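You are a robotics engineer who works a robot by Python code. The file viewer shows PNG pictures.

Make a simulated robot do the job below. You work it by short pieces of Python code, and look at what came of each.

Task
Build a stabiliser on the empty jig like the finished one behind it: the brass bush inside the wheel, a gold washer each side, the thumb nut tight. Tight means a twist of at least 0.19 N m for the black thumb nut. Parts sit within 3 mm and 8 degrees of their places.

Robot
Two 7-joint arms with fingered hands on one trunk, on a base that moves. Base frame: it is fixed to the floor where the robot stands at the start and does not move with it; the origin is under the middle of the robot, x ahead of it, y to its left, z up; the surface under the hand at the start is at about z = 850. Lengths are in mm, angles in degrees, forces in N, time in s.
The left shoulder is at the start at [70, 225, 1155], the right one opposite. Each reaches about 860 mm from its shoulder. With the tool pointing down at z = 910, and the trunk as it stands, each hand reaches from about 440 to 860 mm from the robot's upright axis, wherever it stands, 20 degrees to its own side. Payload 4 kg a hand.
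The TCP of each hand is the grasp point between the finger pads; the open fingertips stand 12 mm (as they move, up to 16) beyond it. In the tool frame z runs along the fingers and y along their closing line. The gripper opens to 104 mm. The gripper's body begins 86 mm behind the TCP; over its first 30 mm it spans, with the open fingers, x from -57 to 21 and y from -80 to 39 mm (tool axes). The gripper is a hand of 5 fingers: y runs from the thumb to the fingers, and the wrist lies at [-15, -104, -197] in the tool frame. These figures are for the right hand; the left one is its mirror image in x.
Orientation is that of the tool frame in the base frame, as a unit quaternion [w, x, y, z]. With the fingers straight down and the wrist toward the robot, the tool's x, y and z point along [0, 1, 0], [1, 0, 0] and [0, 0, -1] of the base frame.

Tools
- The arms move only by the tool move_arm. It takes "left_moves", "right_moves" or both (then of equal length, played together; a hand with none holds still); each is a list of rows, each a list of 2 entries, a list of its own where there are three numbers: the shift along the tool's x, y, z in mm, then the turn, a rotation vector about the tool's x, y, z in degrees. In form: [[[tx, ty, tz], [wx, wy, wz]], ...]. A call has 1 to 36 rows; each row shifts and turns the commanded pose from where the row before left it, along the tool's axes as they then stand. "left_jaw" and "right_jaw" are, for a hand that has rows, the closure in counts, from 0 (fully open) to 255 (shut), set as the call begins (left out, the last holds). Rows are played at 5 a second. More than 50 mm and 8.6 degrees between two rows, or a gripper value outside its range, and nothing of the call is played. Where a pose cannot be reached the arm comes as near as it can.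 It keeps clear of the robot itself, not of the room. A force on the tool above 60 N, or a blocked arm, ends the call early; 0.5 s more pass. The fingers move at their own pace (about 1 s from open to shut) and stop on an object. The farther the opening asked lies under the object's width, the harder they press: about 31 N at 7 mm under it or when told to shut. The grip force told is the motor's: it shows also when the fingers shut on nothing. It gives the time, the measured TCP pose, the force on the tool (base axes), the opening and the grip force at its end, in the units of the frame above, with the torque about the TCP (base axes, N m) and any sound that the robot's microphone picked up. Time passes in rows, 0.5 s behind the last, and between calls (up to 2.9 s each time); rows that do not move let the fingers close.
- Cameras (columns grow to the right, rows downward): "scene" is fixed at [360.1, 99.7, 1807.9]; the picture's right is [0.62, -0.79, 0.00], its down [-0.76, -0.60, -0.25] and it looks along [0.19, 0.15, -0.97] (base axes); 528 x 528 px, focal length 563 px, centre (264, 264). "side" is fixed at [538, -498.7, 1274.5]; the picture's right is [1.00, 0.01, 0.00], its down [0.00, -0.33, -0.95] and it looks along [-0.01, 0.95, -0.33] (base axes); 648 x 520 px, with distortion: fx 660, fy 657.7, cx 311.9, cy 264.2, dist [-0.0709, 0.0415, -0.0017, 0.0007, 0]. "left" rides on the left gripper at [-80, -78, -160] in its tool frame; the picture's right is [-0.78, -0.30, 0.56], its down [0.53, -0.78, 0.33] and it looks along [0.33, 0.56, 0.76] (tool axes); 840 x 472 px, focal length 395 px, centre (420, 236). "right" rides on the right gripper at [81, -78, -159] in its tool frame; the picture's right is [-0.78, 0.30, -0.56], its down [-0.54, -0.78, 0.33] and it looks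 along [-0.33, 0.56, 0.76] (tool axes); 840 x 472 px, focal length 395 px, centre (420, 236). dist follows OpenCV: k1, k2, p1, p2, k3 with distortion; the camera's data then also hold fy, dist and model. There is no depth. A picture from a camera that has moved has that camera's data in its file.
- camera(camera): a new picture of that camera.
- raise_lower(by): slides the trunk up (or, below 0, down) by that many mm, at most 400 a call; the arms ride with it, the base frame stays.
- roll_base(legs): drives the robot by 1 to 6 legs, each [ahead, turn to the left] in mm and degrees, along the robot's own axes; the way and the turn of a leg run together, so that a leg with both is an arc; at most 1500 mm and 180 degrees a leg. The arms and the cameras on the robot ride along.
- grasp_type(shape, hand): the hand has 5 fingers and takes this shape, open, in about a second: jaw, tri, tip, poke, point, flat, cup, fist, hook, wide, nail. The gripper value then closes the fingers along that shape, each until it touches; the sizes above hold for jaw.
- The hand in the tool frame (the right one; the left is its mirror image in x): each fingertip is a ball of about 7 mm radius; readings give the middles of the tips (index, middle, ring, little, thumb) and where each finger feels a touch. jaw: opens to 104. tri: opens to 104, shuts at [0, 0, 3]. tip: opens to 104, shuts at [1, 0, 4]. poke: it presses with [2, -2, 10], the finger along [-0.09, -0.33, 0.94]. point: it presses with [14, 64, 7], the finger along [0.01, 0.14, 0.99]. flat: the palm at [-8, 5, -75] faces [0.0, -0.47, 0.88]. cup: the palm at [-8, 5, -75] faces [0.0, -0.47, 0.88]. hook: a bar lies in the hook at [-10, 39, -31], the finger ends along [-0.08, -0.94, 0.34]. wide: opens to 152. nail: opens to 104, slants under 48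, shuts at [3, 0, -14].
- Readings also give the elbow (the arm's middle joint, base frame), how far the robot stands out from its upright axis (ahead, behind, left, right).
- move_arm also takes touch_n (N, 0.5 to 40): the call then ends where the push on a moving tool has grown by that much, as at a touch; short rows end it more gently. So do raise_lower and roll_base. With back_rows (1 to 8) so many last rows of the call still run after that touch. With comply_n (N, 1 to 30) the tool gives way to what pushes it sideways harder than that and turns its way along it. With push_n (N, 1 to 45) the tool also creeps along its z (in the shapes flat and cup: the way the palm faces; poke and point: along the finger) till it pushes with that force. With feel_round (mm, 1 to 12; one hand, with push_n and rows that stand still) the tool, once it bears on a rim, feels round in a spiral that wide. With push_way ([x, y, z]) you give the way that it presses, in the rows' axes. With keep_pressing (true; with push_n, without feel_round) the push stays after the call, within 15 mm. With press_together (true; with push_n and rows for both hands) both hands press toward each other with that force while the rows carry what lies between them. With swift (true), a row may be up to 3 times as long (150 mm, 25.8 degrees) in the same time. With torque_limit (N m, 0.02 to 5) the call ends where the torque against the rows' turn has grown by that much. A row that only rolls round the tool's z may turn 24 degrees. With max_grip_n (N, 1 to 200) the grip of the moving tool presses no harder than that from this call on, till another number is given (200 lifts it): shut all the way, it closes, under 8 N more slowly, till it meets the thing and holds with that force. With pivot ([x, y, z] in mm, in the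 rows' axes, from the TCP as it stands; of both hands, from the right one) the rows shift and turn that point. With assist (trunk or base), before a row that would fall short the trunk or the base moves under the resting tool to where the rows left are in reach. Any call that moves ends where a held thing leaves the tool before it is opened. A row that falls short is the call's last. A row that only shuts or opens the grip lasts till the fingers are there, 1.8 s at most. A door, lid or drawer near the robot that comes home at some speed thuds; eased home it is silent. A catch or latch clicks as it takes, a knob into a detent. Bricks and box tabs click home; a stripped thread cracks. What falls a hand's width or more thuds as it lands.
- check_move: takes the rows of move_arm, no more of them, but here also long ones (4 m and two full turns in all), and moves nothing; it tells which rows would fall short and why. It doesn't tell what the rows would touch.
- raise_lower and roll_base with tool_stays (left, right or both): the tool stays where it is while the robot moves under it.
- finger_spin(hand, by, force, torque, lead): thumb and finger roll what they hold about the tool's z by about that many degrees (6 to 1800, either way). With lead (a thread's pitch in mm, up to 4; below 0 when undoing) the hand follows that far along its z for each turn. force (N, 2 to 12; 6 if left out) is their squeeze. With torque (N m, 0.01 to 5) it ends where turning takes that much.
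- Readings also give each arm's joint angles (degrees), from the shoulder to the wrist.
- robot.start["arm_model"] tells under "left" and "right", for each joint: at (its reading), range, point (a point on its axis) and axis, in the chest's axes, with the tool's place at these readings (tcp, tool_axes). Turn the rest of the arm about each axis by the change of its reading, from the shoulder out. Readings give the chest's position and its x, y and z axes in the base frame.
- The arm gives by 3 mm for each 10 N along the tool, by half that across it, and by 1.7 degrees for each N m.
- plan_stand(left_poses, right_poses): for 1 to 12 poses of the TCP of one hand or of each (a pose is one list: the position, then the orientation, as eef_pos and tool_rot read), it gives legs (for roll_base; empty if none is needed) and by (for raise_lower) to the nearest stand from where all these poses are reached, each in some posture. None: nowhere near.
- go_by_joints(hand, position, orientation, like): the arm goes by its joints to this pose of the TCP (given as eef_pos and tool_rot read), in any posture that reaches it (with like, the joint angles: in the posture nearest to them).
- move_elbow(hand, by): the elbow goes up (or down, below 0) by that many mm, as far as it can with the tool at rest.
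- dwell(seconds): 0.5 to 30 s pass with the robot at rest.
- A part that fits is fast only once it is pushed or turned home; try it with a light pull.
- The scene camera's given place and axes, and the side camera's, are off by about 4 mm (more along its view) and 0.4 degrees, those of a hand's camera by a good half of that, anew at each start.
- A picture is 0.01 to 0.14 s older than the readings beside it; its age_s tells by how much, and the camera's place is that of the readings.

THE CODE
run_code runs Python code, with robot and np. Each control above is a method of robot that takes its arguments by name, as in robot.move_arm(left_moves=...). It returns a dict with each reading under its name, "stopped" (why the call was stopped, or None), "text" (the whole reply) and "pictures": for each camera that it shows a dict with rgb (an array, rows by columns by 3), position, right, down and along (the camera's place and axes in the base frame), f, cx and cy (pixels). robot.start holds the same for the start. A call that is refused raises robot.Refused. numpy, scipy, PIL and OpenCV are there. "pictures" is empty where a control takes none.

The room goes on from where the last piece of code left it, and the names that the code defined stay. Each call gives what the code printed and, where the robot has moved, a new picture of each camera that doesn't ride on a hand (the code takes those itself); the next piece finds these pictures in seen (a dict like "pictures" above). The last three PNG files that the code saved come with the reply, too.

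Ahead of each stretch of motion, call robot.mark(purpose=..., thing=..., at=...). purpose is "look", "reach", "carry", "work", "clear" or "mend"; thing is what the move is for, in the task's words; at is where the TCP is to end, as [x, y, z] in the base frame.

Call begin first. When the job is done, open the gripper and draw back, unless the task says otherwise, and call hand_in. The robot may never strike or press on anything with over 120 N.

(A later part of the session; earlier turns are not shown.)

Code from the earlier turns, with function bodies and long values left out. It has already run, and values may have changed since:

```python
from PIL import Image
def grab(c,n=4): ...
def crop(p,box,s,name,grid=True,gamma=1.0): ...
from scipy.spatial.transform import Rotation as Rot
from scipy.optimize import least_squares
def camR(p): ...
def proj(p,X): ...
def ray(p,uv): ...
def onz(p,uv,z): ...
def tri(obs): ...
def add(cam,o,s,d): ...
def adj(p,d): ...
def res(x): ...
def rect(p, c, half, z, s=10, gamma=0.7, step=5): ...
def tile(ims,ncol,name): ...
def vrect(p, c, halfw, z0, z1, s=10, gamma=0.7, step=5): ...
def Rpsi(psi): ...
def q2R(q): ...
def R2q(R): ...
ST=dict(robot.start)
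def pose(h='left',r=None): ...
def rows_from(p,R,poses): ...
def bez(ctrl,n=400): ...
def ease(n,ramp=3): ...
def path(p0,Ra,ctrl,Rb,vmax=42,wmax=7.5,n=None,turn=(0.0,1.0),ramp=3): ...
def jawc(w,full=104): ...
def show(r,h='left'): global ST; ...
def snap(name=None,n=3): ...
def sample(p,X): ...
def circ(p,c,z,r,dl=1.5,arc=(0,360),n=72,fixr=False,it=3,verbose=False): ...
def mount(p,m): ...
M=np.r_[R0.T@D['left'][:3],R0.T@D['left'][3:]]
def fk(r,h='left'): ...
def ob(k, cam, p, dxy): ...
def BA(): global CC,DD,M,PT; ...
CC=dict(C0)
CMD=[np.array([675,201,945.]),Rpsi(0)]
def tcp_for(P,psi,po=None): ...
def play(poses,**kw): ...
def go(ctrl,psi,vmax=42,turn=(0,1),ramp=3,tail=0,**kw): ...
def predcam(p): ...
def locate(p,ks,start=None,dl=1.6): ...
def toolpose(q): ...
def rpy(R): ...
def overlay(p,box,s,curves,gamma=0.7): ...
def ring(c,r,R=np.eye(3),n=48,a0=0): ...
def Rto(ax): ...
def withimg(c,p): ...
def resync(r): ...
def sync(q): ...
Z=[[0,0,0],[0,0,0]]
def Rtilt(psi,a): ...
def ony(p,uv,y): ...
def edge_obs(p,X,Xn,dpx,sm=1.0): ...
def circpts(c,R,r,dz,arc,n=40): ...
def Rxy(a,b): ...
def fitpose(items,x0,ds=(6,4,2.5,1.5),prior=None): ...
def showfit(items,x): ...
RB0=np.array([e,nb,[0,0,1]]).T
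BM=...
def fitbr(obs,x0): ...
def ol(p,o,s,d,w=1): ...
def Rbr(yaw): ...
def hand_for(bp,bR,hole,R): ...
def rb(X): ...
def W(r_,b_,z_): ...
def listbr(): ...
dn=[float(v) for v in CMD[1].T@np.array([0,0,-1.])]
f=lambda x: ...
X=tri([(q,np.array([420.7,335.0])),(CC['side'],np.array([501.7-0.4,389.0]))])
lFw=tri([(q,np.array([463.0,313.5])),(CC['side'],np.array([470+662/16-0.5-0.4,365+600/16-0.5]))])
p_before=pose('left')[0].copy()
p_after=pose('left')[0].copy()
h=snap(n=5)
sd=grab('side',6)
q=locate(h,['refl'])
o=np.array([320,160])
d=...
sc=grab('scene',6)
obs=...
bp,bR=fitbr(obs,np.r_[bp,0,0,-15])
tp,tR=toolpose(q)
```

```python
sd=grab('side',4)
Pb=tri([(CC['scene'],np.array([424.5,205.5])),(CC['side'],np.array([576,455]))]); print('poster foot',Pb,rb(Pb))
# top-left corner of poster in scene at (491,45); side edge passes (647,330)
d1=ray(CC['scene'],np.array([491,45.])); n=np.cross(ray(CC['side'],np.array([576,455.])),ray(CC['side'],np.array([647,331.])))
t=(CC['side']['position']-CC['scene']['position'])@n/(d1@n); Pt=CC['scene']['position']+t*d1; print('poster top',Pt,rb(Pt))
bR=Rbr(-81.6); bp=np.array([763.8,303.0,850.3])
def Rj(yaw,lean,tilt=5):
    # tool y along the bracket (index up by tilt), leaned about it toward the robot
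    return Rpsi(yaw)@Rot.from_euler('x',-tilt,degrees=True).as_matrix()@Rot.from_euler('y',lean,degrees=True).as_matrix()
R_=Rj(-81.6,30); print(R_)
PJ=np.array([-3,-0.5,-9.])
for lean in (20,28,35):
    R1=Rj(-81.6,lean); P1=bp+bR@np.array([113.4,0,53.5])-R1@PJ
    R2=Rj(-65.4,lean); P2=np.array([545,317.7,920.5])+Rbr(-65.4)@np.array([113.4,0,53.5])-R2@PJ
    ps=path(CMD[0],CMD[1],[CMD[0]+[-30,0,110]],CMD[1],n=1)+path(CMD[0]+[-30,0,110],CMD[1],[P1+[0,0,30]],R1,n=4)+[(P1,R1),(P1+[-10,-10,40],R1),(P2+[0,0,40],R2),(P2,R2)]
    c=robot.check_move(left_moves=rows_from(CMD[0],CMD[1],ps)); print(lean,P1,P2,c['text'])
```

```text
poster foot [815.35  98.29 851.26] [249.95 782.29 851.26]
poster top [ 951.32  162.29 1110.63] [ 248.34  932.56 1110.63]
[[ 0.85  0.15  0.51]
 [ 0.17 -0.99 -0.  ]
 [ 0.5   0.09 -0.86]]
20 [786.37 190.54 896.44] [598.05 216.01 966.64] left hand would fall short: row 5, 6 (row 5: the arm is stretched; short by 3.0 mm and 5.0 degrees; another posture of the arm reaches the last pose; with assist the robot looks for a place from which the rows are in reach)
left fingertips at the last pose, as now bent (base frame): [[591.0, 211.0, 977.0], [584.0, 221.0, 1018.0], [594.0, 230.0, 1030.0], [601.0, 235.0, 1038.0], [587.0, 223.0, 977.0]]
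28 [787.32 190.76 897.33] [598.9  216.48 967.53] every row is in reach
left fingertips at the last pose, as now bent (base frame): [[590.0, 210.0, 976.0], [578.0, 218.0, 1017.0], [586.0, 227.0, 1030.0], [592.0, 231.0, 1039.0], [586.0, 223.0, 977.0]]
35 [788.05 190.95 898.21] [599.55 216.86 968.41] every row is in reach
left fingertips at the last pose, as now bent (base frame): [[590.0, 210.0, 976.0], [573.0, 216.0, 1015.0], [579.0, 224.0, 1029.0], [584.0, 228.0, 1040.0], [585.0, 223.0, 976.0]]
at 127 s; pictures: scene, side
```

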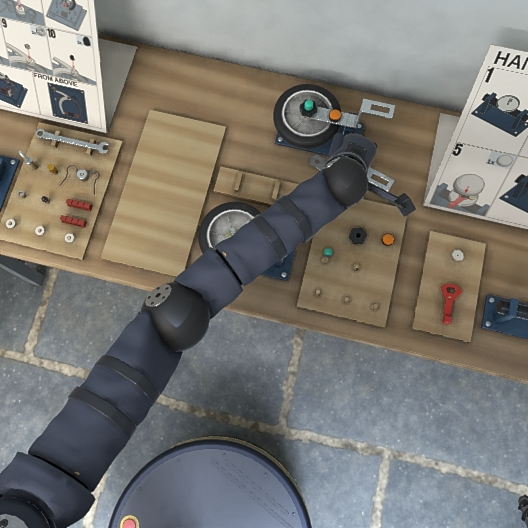

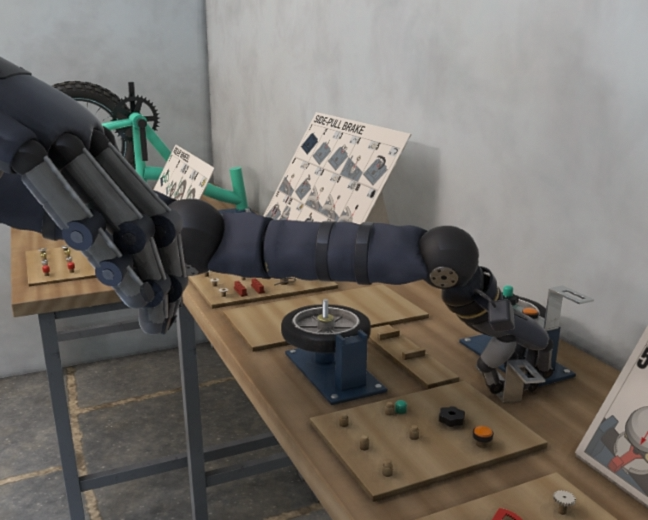

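```python
CMD[0]=np.array([782.3,239.8,844.8])
robot.mark(purpose='mend',thing='bracket',at=[752,241,925])
ps=[(CMD[0].copy(),CMD[1])]+path(CMD[0],CMD[1],[CMD[0]+[-2,1,40],np.array([752,241,925.])],CMD[1],vmax=24)
r=play(ps,left_jaw=jawc(13))
h=snap(); q=locate(h,['refl','nut'])
Image.fromarray(h['rgb']).resize((1680,944),Image.BICUBIC).save('h.png')
```

```text
t 129.0 stop None | pos [754.  240.4 923.2] rpy [ 4.32 -0.71 14.44] F [0.0, 0.5, -0.1] T [0.01, 0.01, 0.01] w 13.3 gf 0.1
    left_fingertips: [[-3.3, 13.5, -13.1], [9.2, -3.2, -47.5], [24.7, -7.0, -55.4], [36.2, -8.8, -62.0], [-2.4, -15.2, -15.1]]
    left joints allow a turn about the tool's z of: [60.0, -50.0]
   cmd [752. 241. 925.] fk [752.94 238.57 922.4 ]
   refl [ 0.13 -0.38] 0.06;   nut [-0.08 -0.21] 0.1;
  d [-0.02  0.3  -0.69  0.01 -0.   -0.02] res 0.15739421660794053 tcp [749.53 241.68 922.4 ] cmd [752. 241. 925.]
at 129 s; pictures: scene, side, h.png
```

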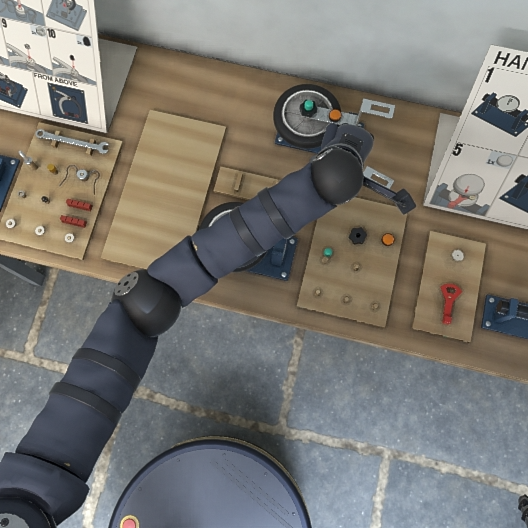

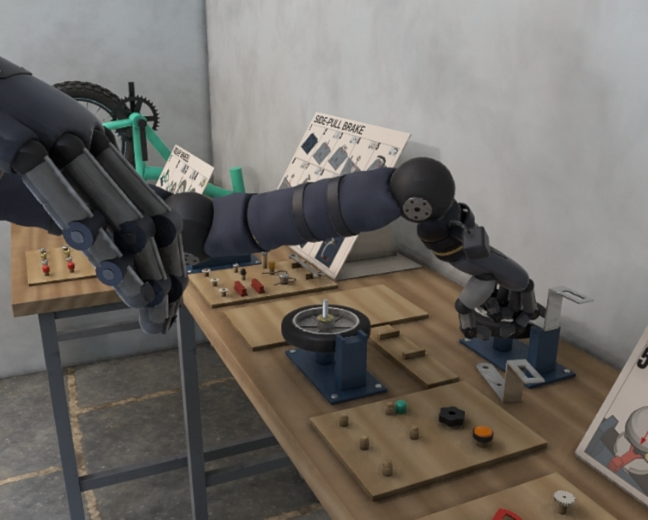

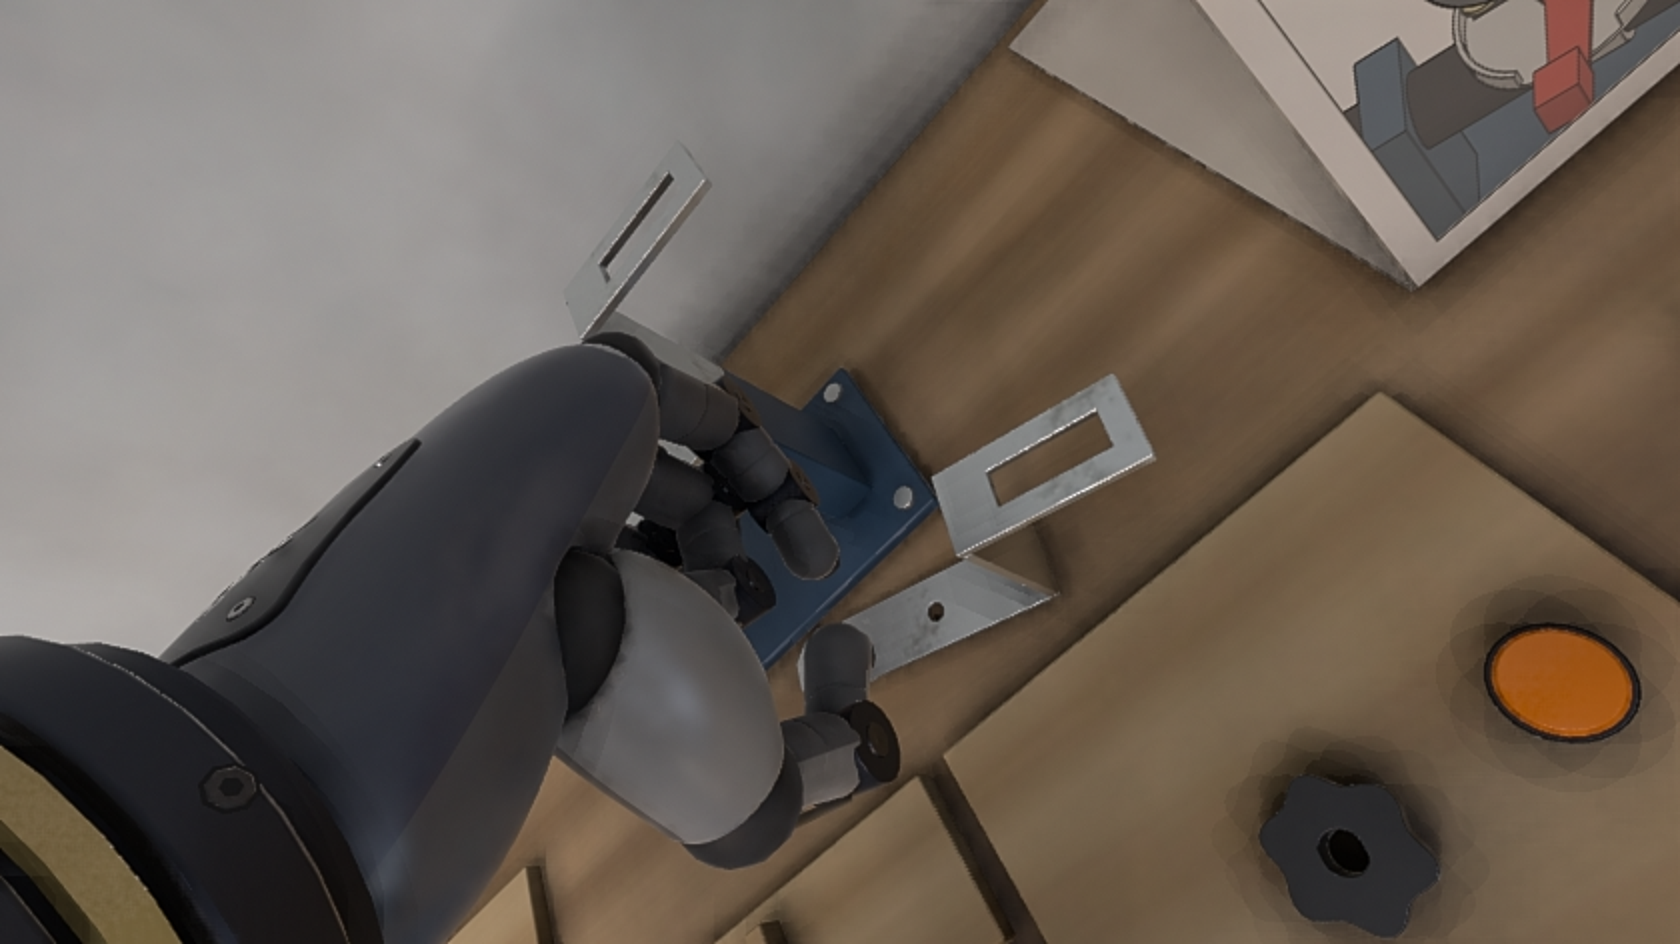

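```python
tp,tR=toolpose(q); print(tp,rpy(tR))
sd=grab('side',6)
crop(h,(410,170,600,350),6,'h.png',gamma=0.8); crop(sd,(465,345,565,415),12,'sd.png',gamma=0.8)
for k in ['B','S','tFL','tFR','tBL','tBR','lF']:
    X=bp+bR@np.array(BM[k]); print(k,(proj(q,X)-[410,170]+0.5)*6,(proj(CC['side'],X)-[465,345]+[0.9,0.5])*12)
```

```text
[752.74 239.78 922.13] [ 4.37 -0.56 14.34]
B [ 10.07 976.76] [249.65 266.42]
S [335.04 817.44] [415.88 472.67]
tFL [393.56 642.96] [513.86 183.11]
tFR [980.93 335.31] [738.45 435.41]
tBL [319.14 412.14] [729.78 167.49]
tBR [858.9   95.37] [966.92 417.44]
lF [718.82 763.08] [466.67 705.14]
at 129 s; pictures: h.png, sd.png
```

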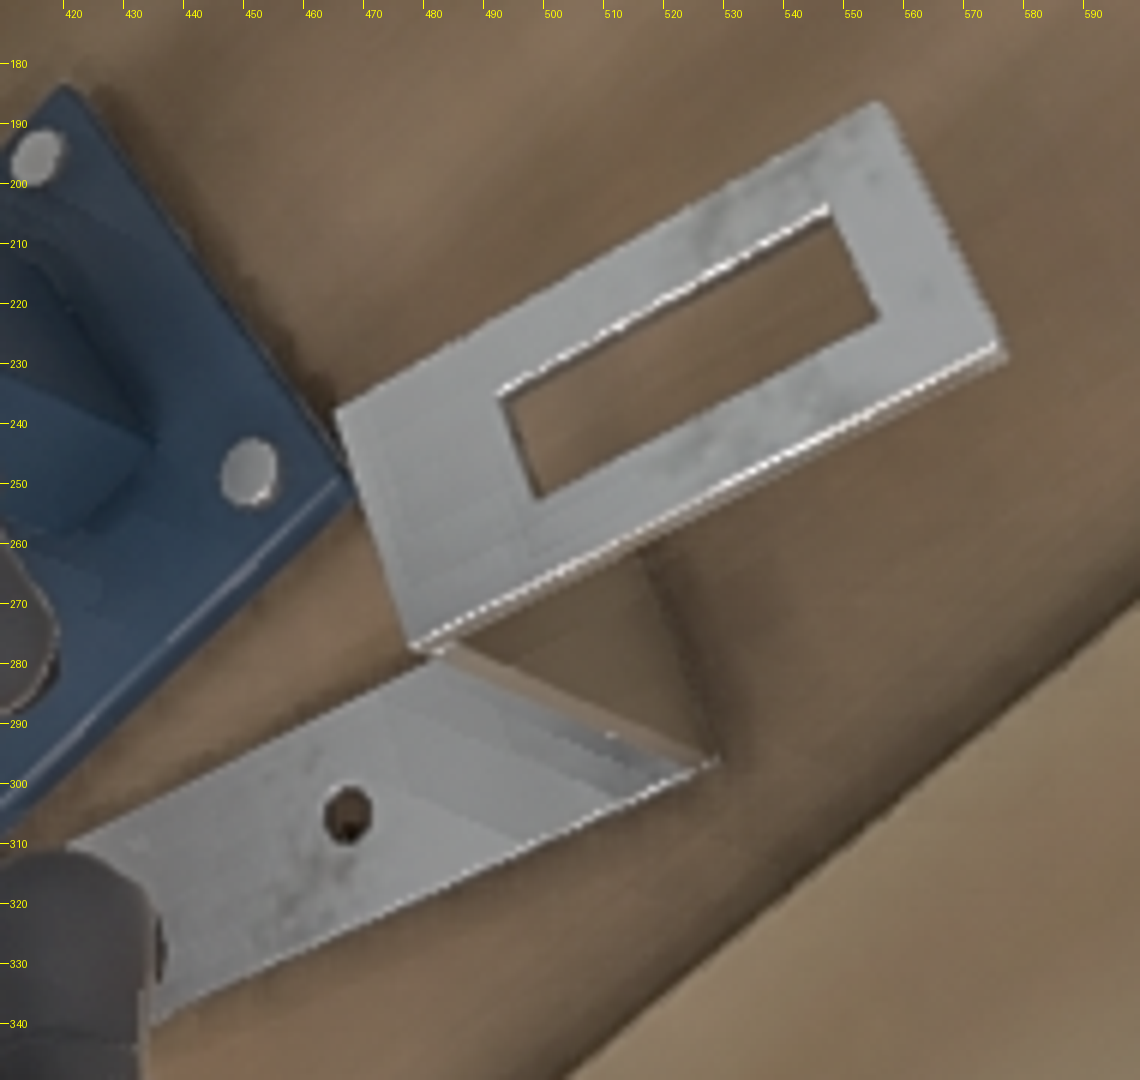

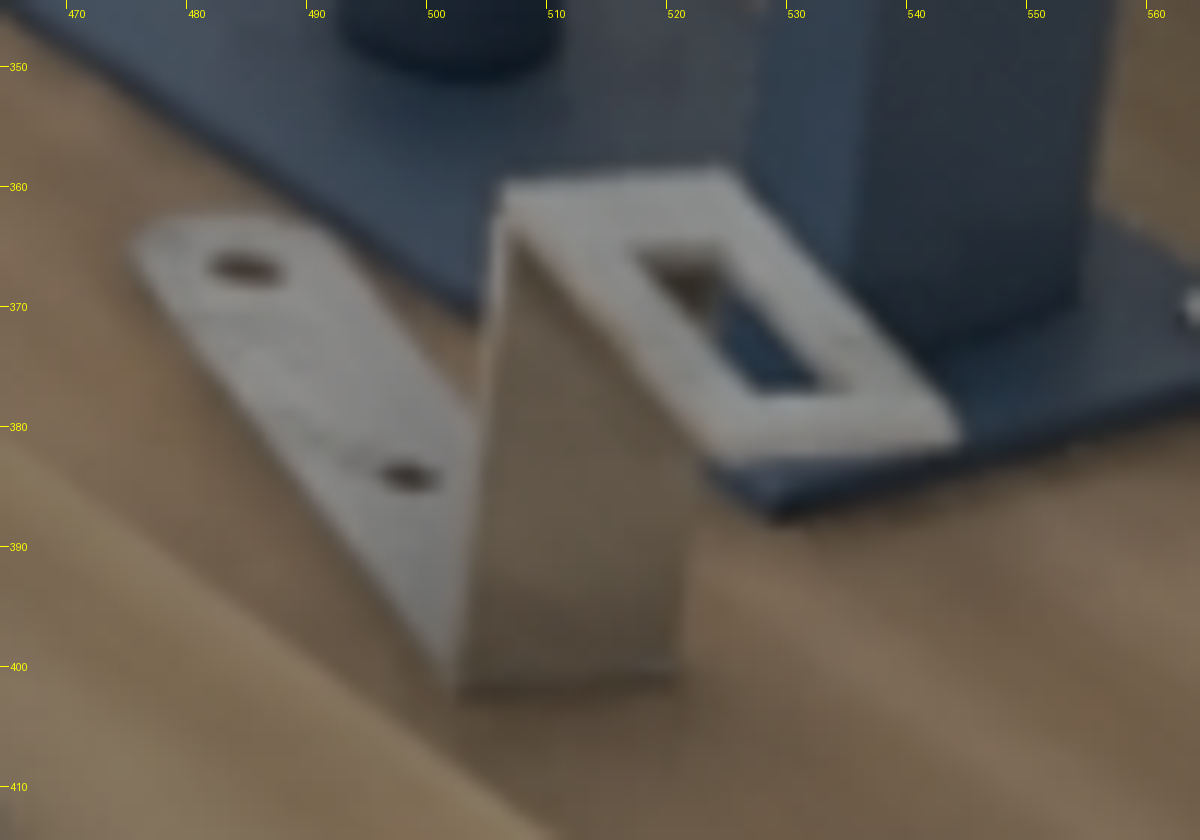

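```python
obs=ol(q,np.array([410,170])-0.5,6,{'tFR':(1000,343),'tFL':(410,648),'tBL':(333,410),'tBR':(880,98),'sBL':(497,396),'sBR':(828,209),'sFR':(881,318),'sFL':(538,501),'S':(348,815),'lF':(725,768)})\
 +ol(CC['side'],np.array([465-0.9,345-0.5]),12,{'tFL':(500,182),'tBL':(730,168),'tFR':(722,437),'tBR':(960,420),'lF':(457,700),'lB':(683,684),'B':(246,269),'S':(409,477)},2)
bp,bR=fitbr(obs,np.r_[bp,0,0,-15])
yaw=Rot.from_matrix(bR).as_euler('ZYX',degrees=True)[0]
CMD[0],CMD[1]=tp.copy(),tR.copy()
R1=Rj(yaw,32); PIN=bp+bR@np.array([113.4,0,53.5]); P1=PIN-R1@PJ
Ph=P1+np.array([0,0,22]); print(PIN,P1)
ps=path(CMD[0],CMD[1],[CMD[0]+[-5,-15,22],Ph+[-12,0,18],Ph],R1,vmax=30,wmax=7.5,turn=(0,0.9))
print(len(ps)); c=robot.check_move(left_moves=rows_from(CMD[0],CMD[1],ps)); print(c['text'])
for P,R_ in ps: print(np.round(rb(P+R_@[0,65,-25])),np.round(rb(P+R_@[45,45,-70])),np.round(rb(P+R_@[-3,38,0])),np.round(rb(P+R_@[-3,-38,0])),np.round(P+R_@[-80,-78,-160]))
```

```text
hole [763.33 301.45 851.05] yaw,pitch,roll [-81.97  -0.03  -0.07] res [ 0.5 -0.6 -0.7 -0.3 -0.2  0.4  0.  -0.4 -0.7  0.9  0.7 -0.2  0.3  1.1 -1.   1.1 -0.6  0.7  1.2 -0.1  1.5  0.1 -0.7  0.   1.4 -0.2  0.  -0.2  0.7
  1.  -1.5  0.9  0.6 -0.3  0.7 -0.6]
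[779.23 189.21 904.62] [786.62 189.21 898.64]
18
every row is in reach
left fingertips at the last pose, as now bent (base frame): [[780.0, 175.0, 932.0], [768.0, 194.0, 967.0], [777.0, 200.0, 981.0], [782.0, 204.0, 992.0], [775.0, 204.0, 932.0]]
[111. 847. 949.] [ 66. 835. 997.] [106. 820. 923.] [ 91. 746. 922.] [ 695.  131. 1075.]
[116. 844. 952.] [  71.  834. 1000.] [110. 819. 926.] [ 90. 745. 923.] [ 686.  131. 1074.]
[125. 840. 957.] [  80.  833. 1005.] [116. 816. 930.] [ 89. 745. 925.] [ 671.  132. 1073.]
[136. 834. 961.] [  91.  830. 1010.] [124. 812. 934.] [ 88. 746. 927.] [ 656.  134. 1070.]
[147. 828. 965.] [ 102.  828. 1015.] [132. 809. 937.] [ 88. 747. 929.] [ 643.  138. 1067.]
[157. 821. 968.] [ 114.  825. 1018.] [140. 806. 939.] [ 89. 750. 929.] [ 631.  144. 1063.]
[167. 815. 969.] [ 125.  821. 1021.] [147. 802. 941.] [ 91. 753. 930.] [ 621.  152. 1058.]
[176. 808. 970.] [ 136.  817. 1022.] [155. 799. 941.] [ 92. 757. 930.] [ 613.  161. 1053.]
[184. 801. 970.] [ 146.  813. 1023.] [162. 795. 942.] [ 95. 762. 929.] [ 607.  171. 1048.]
[192. 793. 969.] [ 156.  808. 1024.] [168. 792. 941.] [ 97. 767. 929.] [ 603.  183. 1042.]
[198. 786. 968.] [ 164.  803. 1023.] [174. 788. 940.] [100. 772. 928.] [ 602.  196. 1036.]
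[202. 779. 965.] [ 172.  797. 1022.] [179. 785. 938.] [104. 778. 927.] [ 603.  209. 1031.]
[206. 772. 962.] [ 179.  792. 1020.] [183. 782. 935.] [107. 785. 925.] [ 606.  223. 1025.]
[208. 766. 958.] [ 184.  786. 1017.] [186. 779. 932.] [111. 791. 924.] [ 611.  238. 1019.]
[209. 760. 953.] [ 188.  781. 1013.] [188. 777. 928.] [115. 798. 922.] [ 618.  253. 1013.]
[211. 762. 950.] [ 190.  783. 1010.] [190. 779. 925.] [117. 801. 919.] [ 621.  253. 1010.]
[212. 763. 948.] [ 191.  784. 1008.] [191. 780. 923.] [118. 802. 917.] [ 623.  253. 1008.]
[212. 763. 947.] [ 192.  784. 1007.] [191. 781. 922.] [118. 802. 916.] [ 623.  253. 1007.]
at 129 s; pictures: scene, side
```

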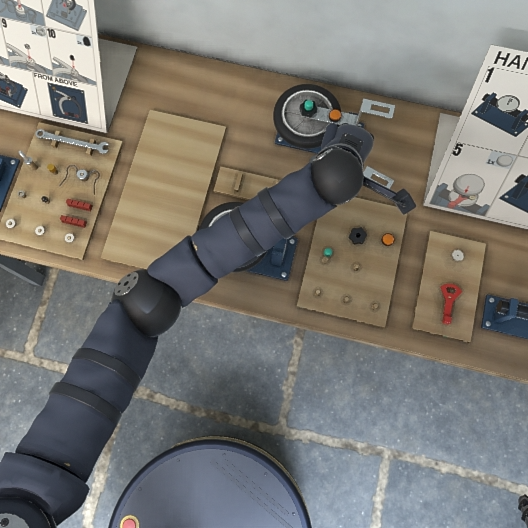

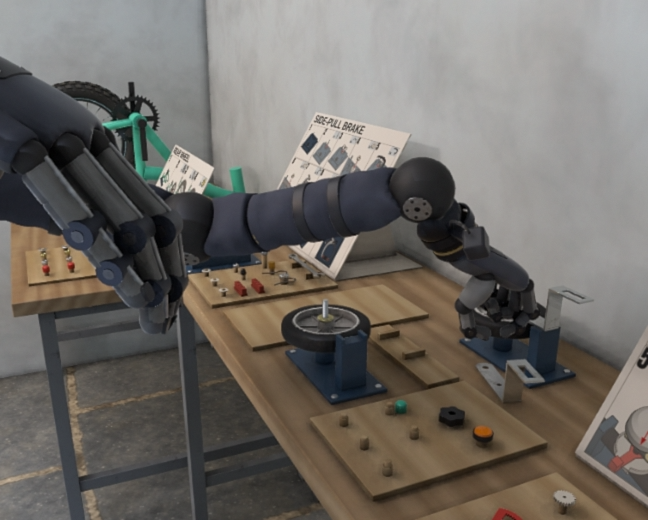

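```python
robot.mark(purpose='mend',thing='bracket',at=[float(v) for v in np.round(P1)])
ps=path(CMD[0],CMD[1],[CMD[0]+[-16,-16,20],Ph+[-12,0,18],Ph],R1,vmax=30,wmax=8.0,turn=(0,0.92))
r=play(ps,left_jaw=jawc(62))
print(r['left_joint angles'])
h=snap(n=5); sd=grab('side',5)
Image.fromarray(h['rgb']).resize((1680,944),Image.BICUBIC).save('h.png'); crop(sd,(465,300,585,415),9,'sd.png',gamma=0.8)
```

```text
t 132.7 stop None | pos [788.  189.2 921.2] rpy [ 32.17  -4.99 -82.24] F [0.2, 0.5, 0.0] T [-0.01, -0.03, -0.01] w 61.6 gf 0.0
    left_fingertips: [[0.4, 38.0, -3.7], [9.2, -3.2, -47.5], [24.7, -7.0, -55.4], [36.2, -8.8, -62.0], [0.7, -38.6, -3.2]]
    left joints allow a turn about the tool's z of: [10.0, -180.0]
   cmd [786.62 189.21 920.64] fk [786.37 189.66 919.54]
[69.5, 19.3, -41.6, 38.4, 82.8, -60.1, -92.4]
at 133 s; pictures: scene, side, h.png, sd.png
```

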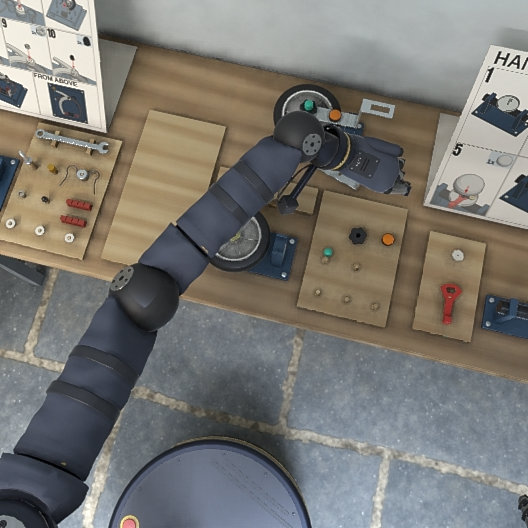

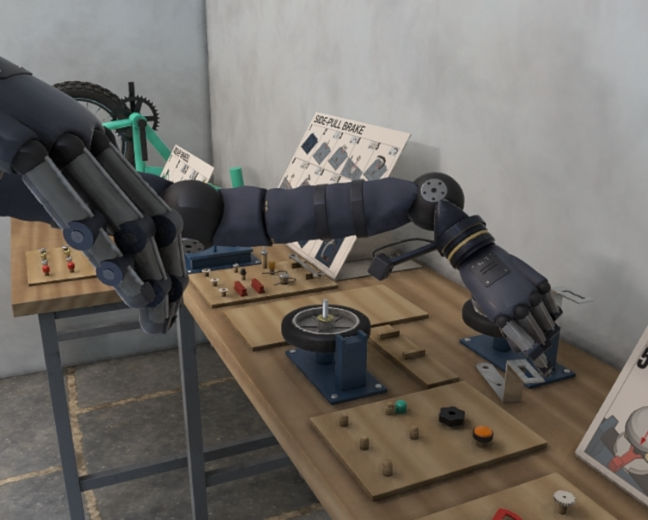

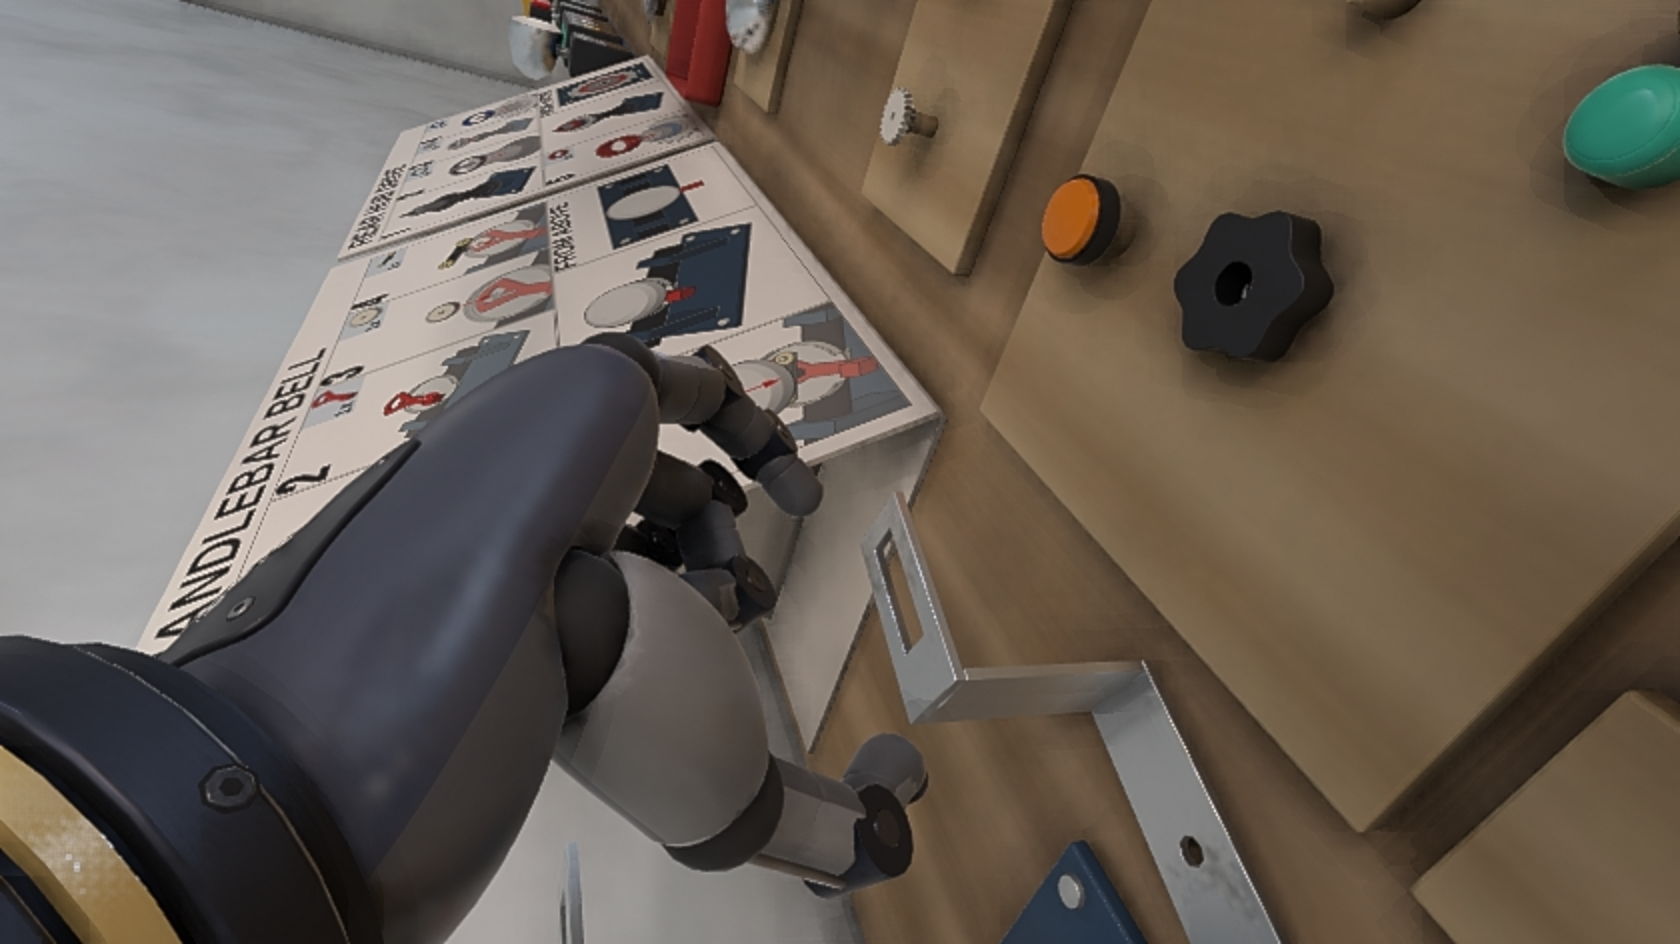

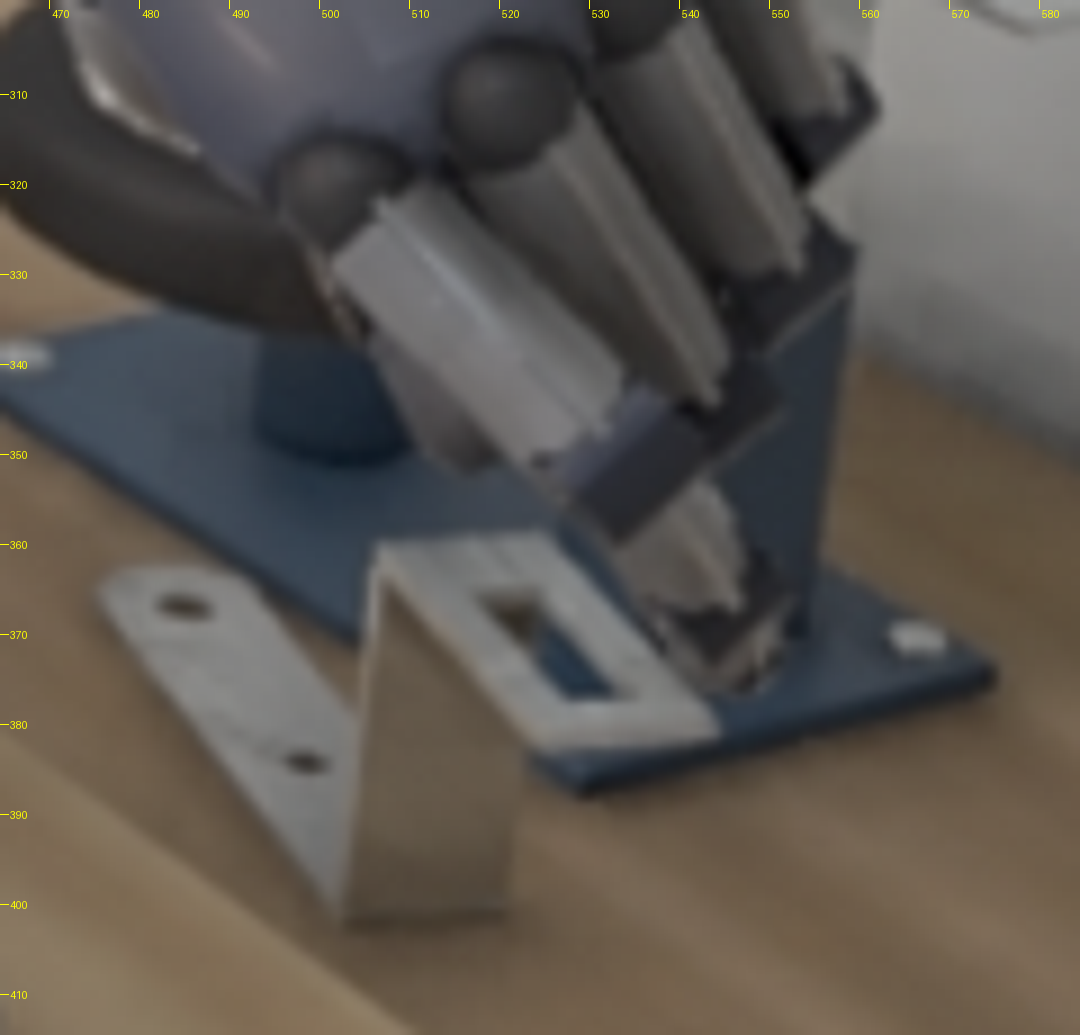

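```python
q=locate(h,['refl','nut','mD'])
crop(h,(370,215,620,440),5,'h.png',gamma=0.8)
tp,tR=toolpose(q); print(tp,rpy(tR),CMD[0])
for k in ['S','tFL','tFR','tBL','tBR','lF','lB']:
    X=bp+bR@np.array(BM[k]); print(k,(proj(q,X)-[370,215]+0.5)*5)
P,R_=pose('left')
for nm,v in zip(['idx','thumb'],[ST['left_fingertips'][0],ST['left_fingertips'][4]]):
    X=P+R_@np.array(v); print(nm,'proj nominal',(proj(h,X)-[370,215]+0.5)*5, 'mine',(proj(q,tp+tR@(np.array(v)+[0,0,3.5]))-[370,215]+0.5)*5)
```

```text
refl [ 1.51 -0.84] 0.0;   nut [ 2.73 -0.87] 0.09;mD fail

  d [-2.54  0.8  -0.03 -0.01  0.01  0.04] res 1.4024149917850652 tcp [784.28 192.16 921.69] cmd [786.62 189.21 920.64]
[784.28 191.55 922.17] [ 32.15  -5.04 -82.19] [786.62 189.21 920.64]
S [1126.25 1042.29]
tFL [536.02 613.96]
tFR [382.08 144.95]
tBL [425.14 725.09]
tBR [298.14 273.97]
lF [1023.1   564.15]
lB [889.75 665.43]
idx proj nominal [156.62 154.44] mine [143.38 160.58]
thumb proj nominal [396.89 863.14] mine [375.61 858.8 ]
at 133 s; pictures: h.png
```

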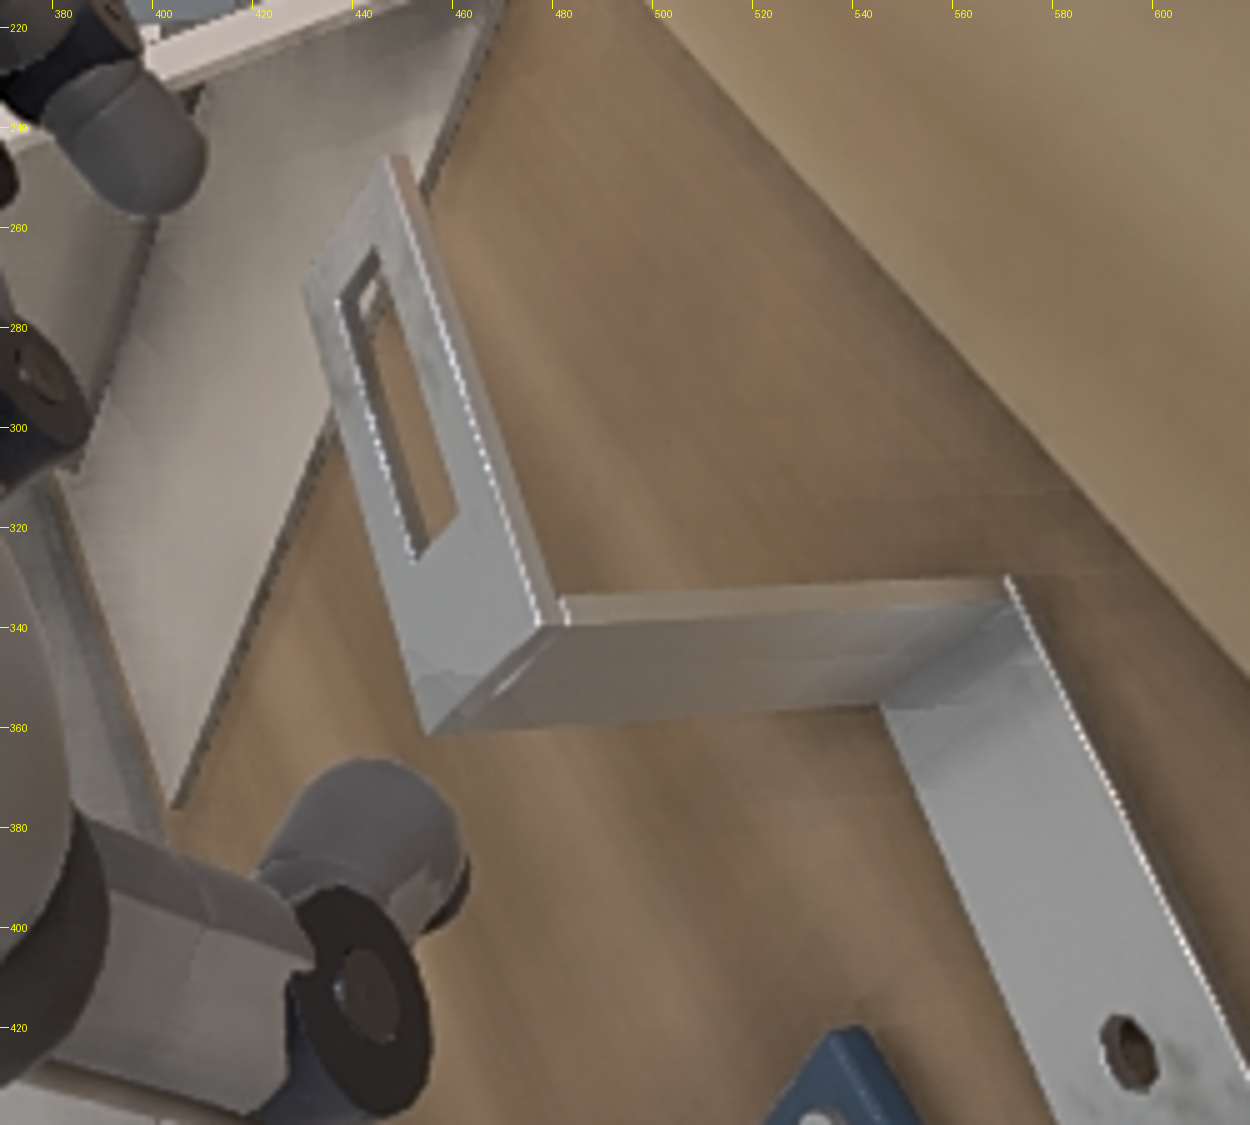

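```python
def fitcam(h,obs,extra=(),sp=2.0,sr=0.1):
    q0=mount(h,M)
    f=lambda x: np.r_[x[:3]/sp,x[3:]/sr,np.concatenate([(proj(adj(q0,x),X)-uv)/0.5 for X,uv in obs])]
    s=least_squares(f,np.zeros(6),loss='soft_l1'); print('d',s.x,'res',np.round(s.fun[6:]*.5,1)); return adj(q0,s.x)
o=np.array([370,215])-0.5
d={'tFR':(388,157),'tFL':(540,627),'tBL':(427,738),'tBR':(302,285),'sBL':(414,561),'sBR':(337,300),'sFR':(377,246),'sFL':(459,510),'S':(1130,1053),'lF':(1026,576)}
q=fitcam(h,[(bp+bR@np.array(BM[k]),o+np.array(v)/5) for k,v in d.items()])
tp,tR=toolpose(q); print(tp,rpy(tR),CMD[0],rpy(CMD[1]))
for v in [ST['left_fingertips'][0],ST['left_fingertips'][4]]:
    print(bR.T@(tp+tR@(np.array(v)+[0,0,3.5])-bp))
```

```text
d [-2.81 -0.05  0.05 -0.   -0.   -0.02] res [-1.  -0.4 -0.4 -0.1 -0.  -0.3 -0.6 -0.2  0.8  1.1  0.2  0.3  0.6 -0.5  1.   0.7 -0.2  0.3 -0.1 -0.3]
[783.95 190.52 922.26] [ 32.16  -5.04 -82.25] [786.62 189.21 920.64] [ 32.    -5.   -81.97]
[150.59   4.87  74.84]
[74.31  5.78 67.9 ]
at 133 s; pictures: none, as the robot has not moved
```

```python
CMD[0],CMD[1]=tp.copy(),tR.copy()
tgt=tp+bR@np.array([1.0,-0.8,-22.8])
ps=path(CMD[0],CMD[1],[tp+bR@np.array([1.0,-0.8,-8]),tgt],R1,vmax=8)
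r=play(ps,left_jaw=jawc(57),touch_n=3)
h=snap(n=5); crop(h,(370,215,620,440),5,'h.png',gamma=0.8)
sd=grab('side',5); crop(sd,(465,300,585,415),9,'sd.png',gamma=0.8)
```

```text
t 134.5 stop None | pos [787.1 189.1 900.2] rpy [ 32.17  -4.99 -82.24] F [1.4, 0.1, 2.5] T [0.02, 0.0, 0.0] w 58.2 gf 5.3
    left_fingertips: [[-0.7, 32.7, -6.3], [7.9, -3.3, -54.8], [25.1, -7.5, -62.5], [36.3, -6.5, -67.7], [0.9, -32.5, -7.1]]
    left_touch: [[0.1, 27.2, -5.9], -, -, -, [-0.1, -25.7, -6.9]]
    left joints allow a turn about the tool's z of: [10.0, -180.0]
   cmd [783.27 189.4  899.46] fk [786.32 188.72 898.07]
at 135 s; pictures: scene, side, h.png, sd.png
```

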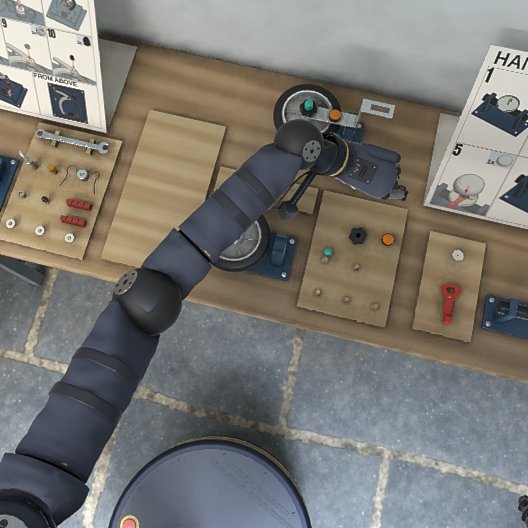

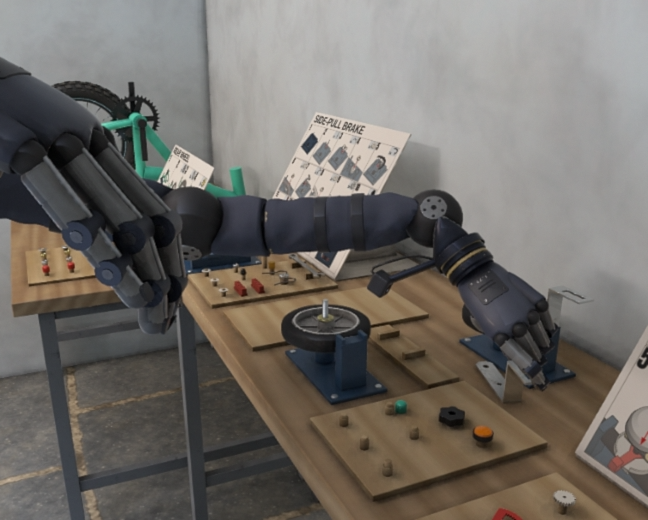

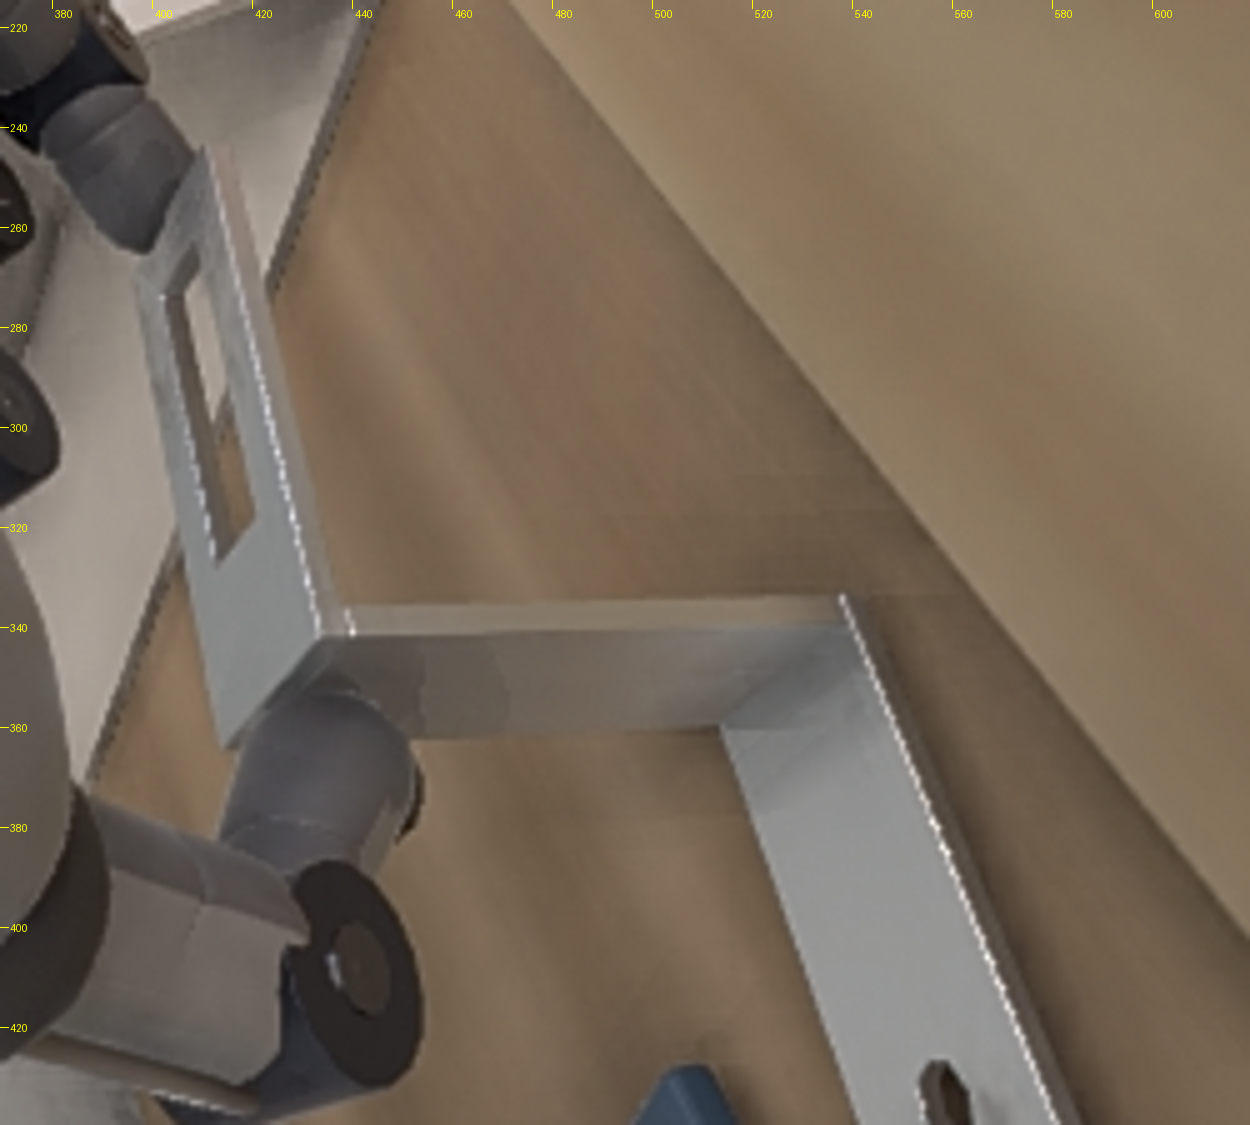

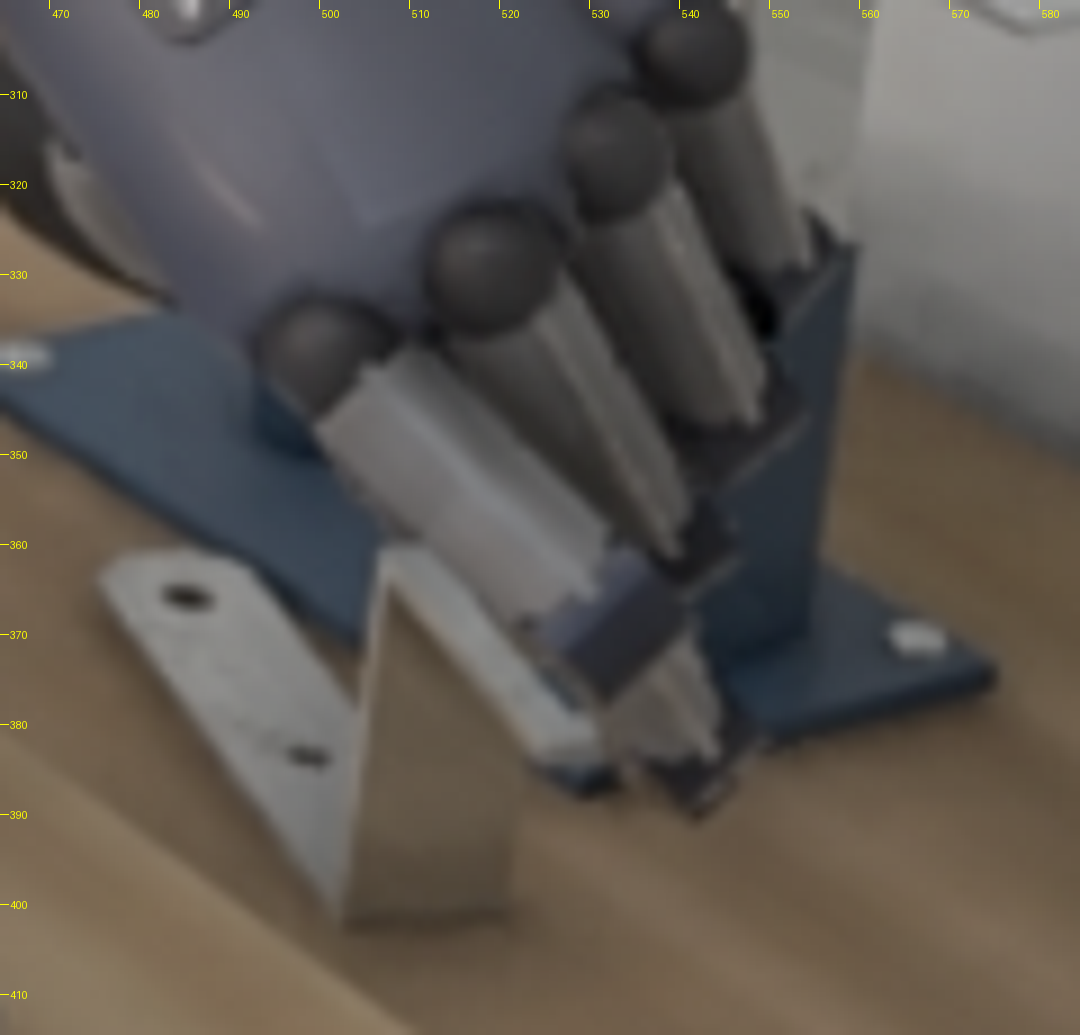

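```python
CMD[1]=R1
ps=[(CMD[0].copy(),R1)]*2+path(CMD[0],R1,[CMD[0]+[0,0,11]],R1,vmax=4)+[(CMD[0]+[0,0,11],R1)]*2
r=play(ps,left_jaw=jawc(53),max_grip_n=8)
h=snap(n=5); crop(h,(370,215,620,440),5,'h.png',gamma=0.8)
sd=grab('side',5); crop(sd,(465,300,585,415),9,'sd.png',gamma=0.8)
```

```text
t 136.3 stop None | pos [787.3 188.5 910.4] rpy [ 32.15  -5.   -81.77] F [0.1, 0.7, -0.7] T [-0.03, -0.05, -0.01] w 55.1 gf 8.2
    left_mean force: [0.07, -0.16, -0.49]
    left_fingertips: [[-0.3, 30.7, -7.8], [8.6, -2.2, -58.1], [24.7, -4.4, -66.0], [37.6, -5.5, -69.5], [-1.4, -33.0, -9.0]]
    left_touch: [[0.2, 26.6, -8.9], -, -, -, [-1.3, -26.6, -8.9]]
    left joints allow a turn about the tool's z of: [10.0, -180.0]
   cmd [783.27 189.4  910.46] fk [785.55 189.68 907.73]
at 136 s; pictures: scene, side, h.png, sd.png
```

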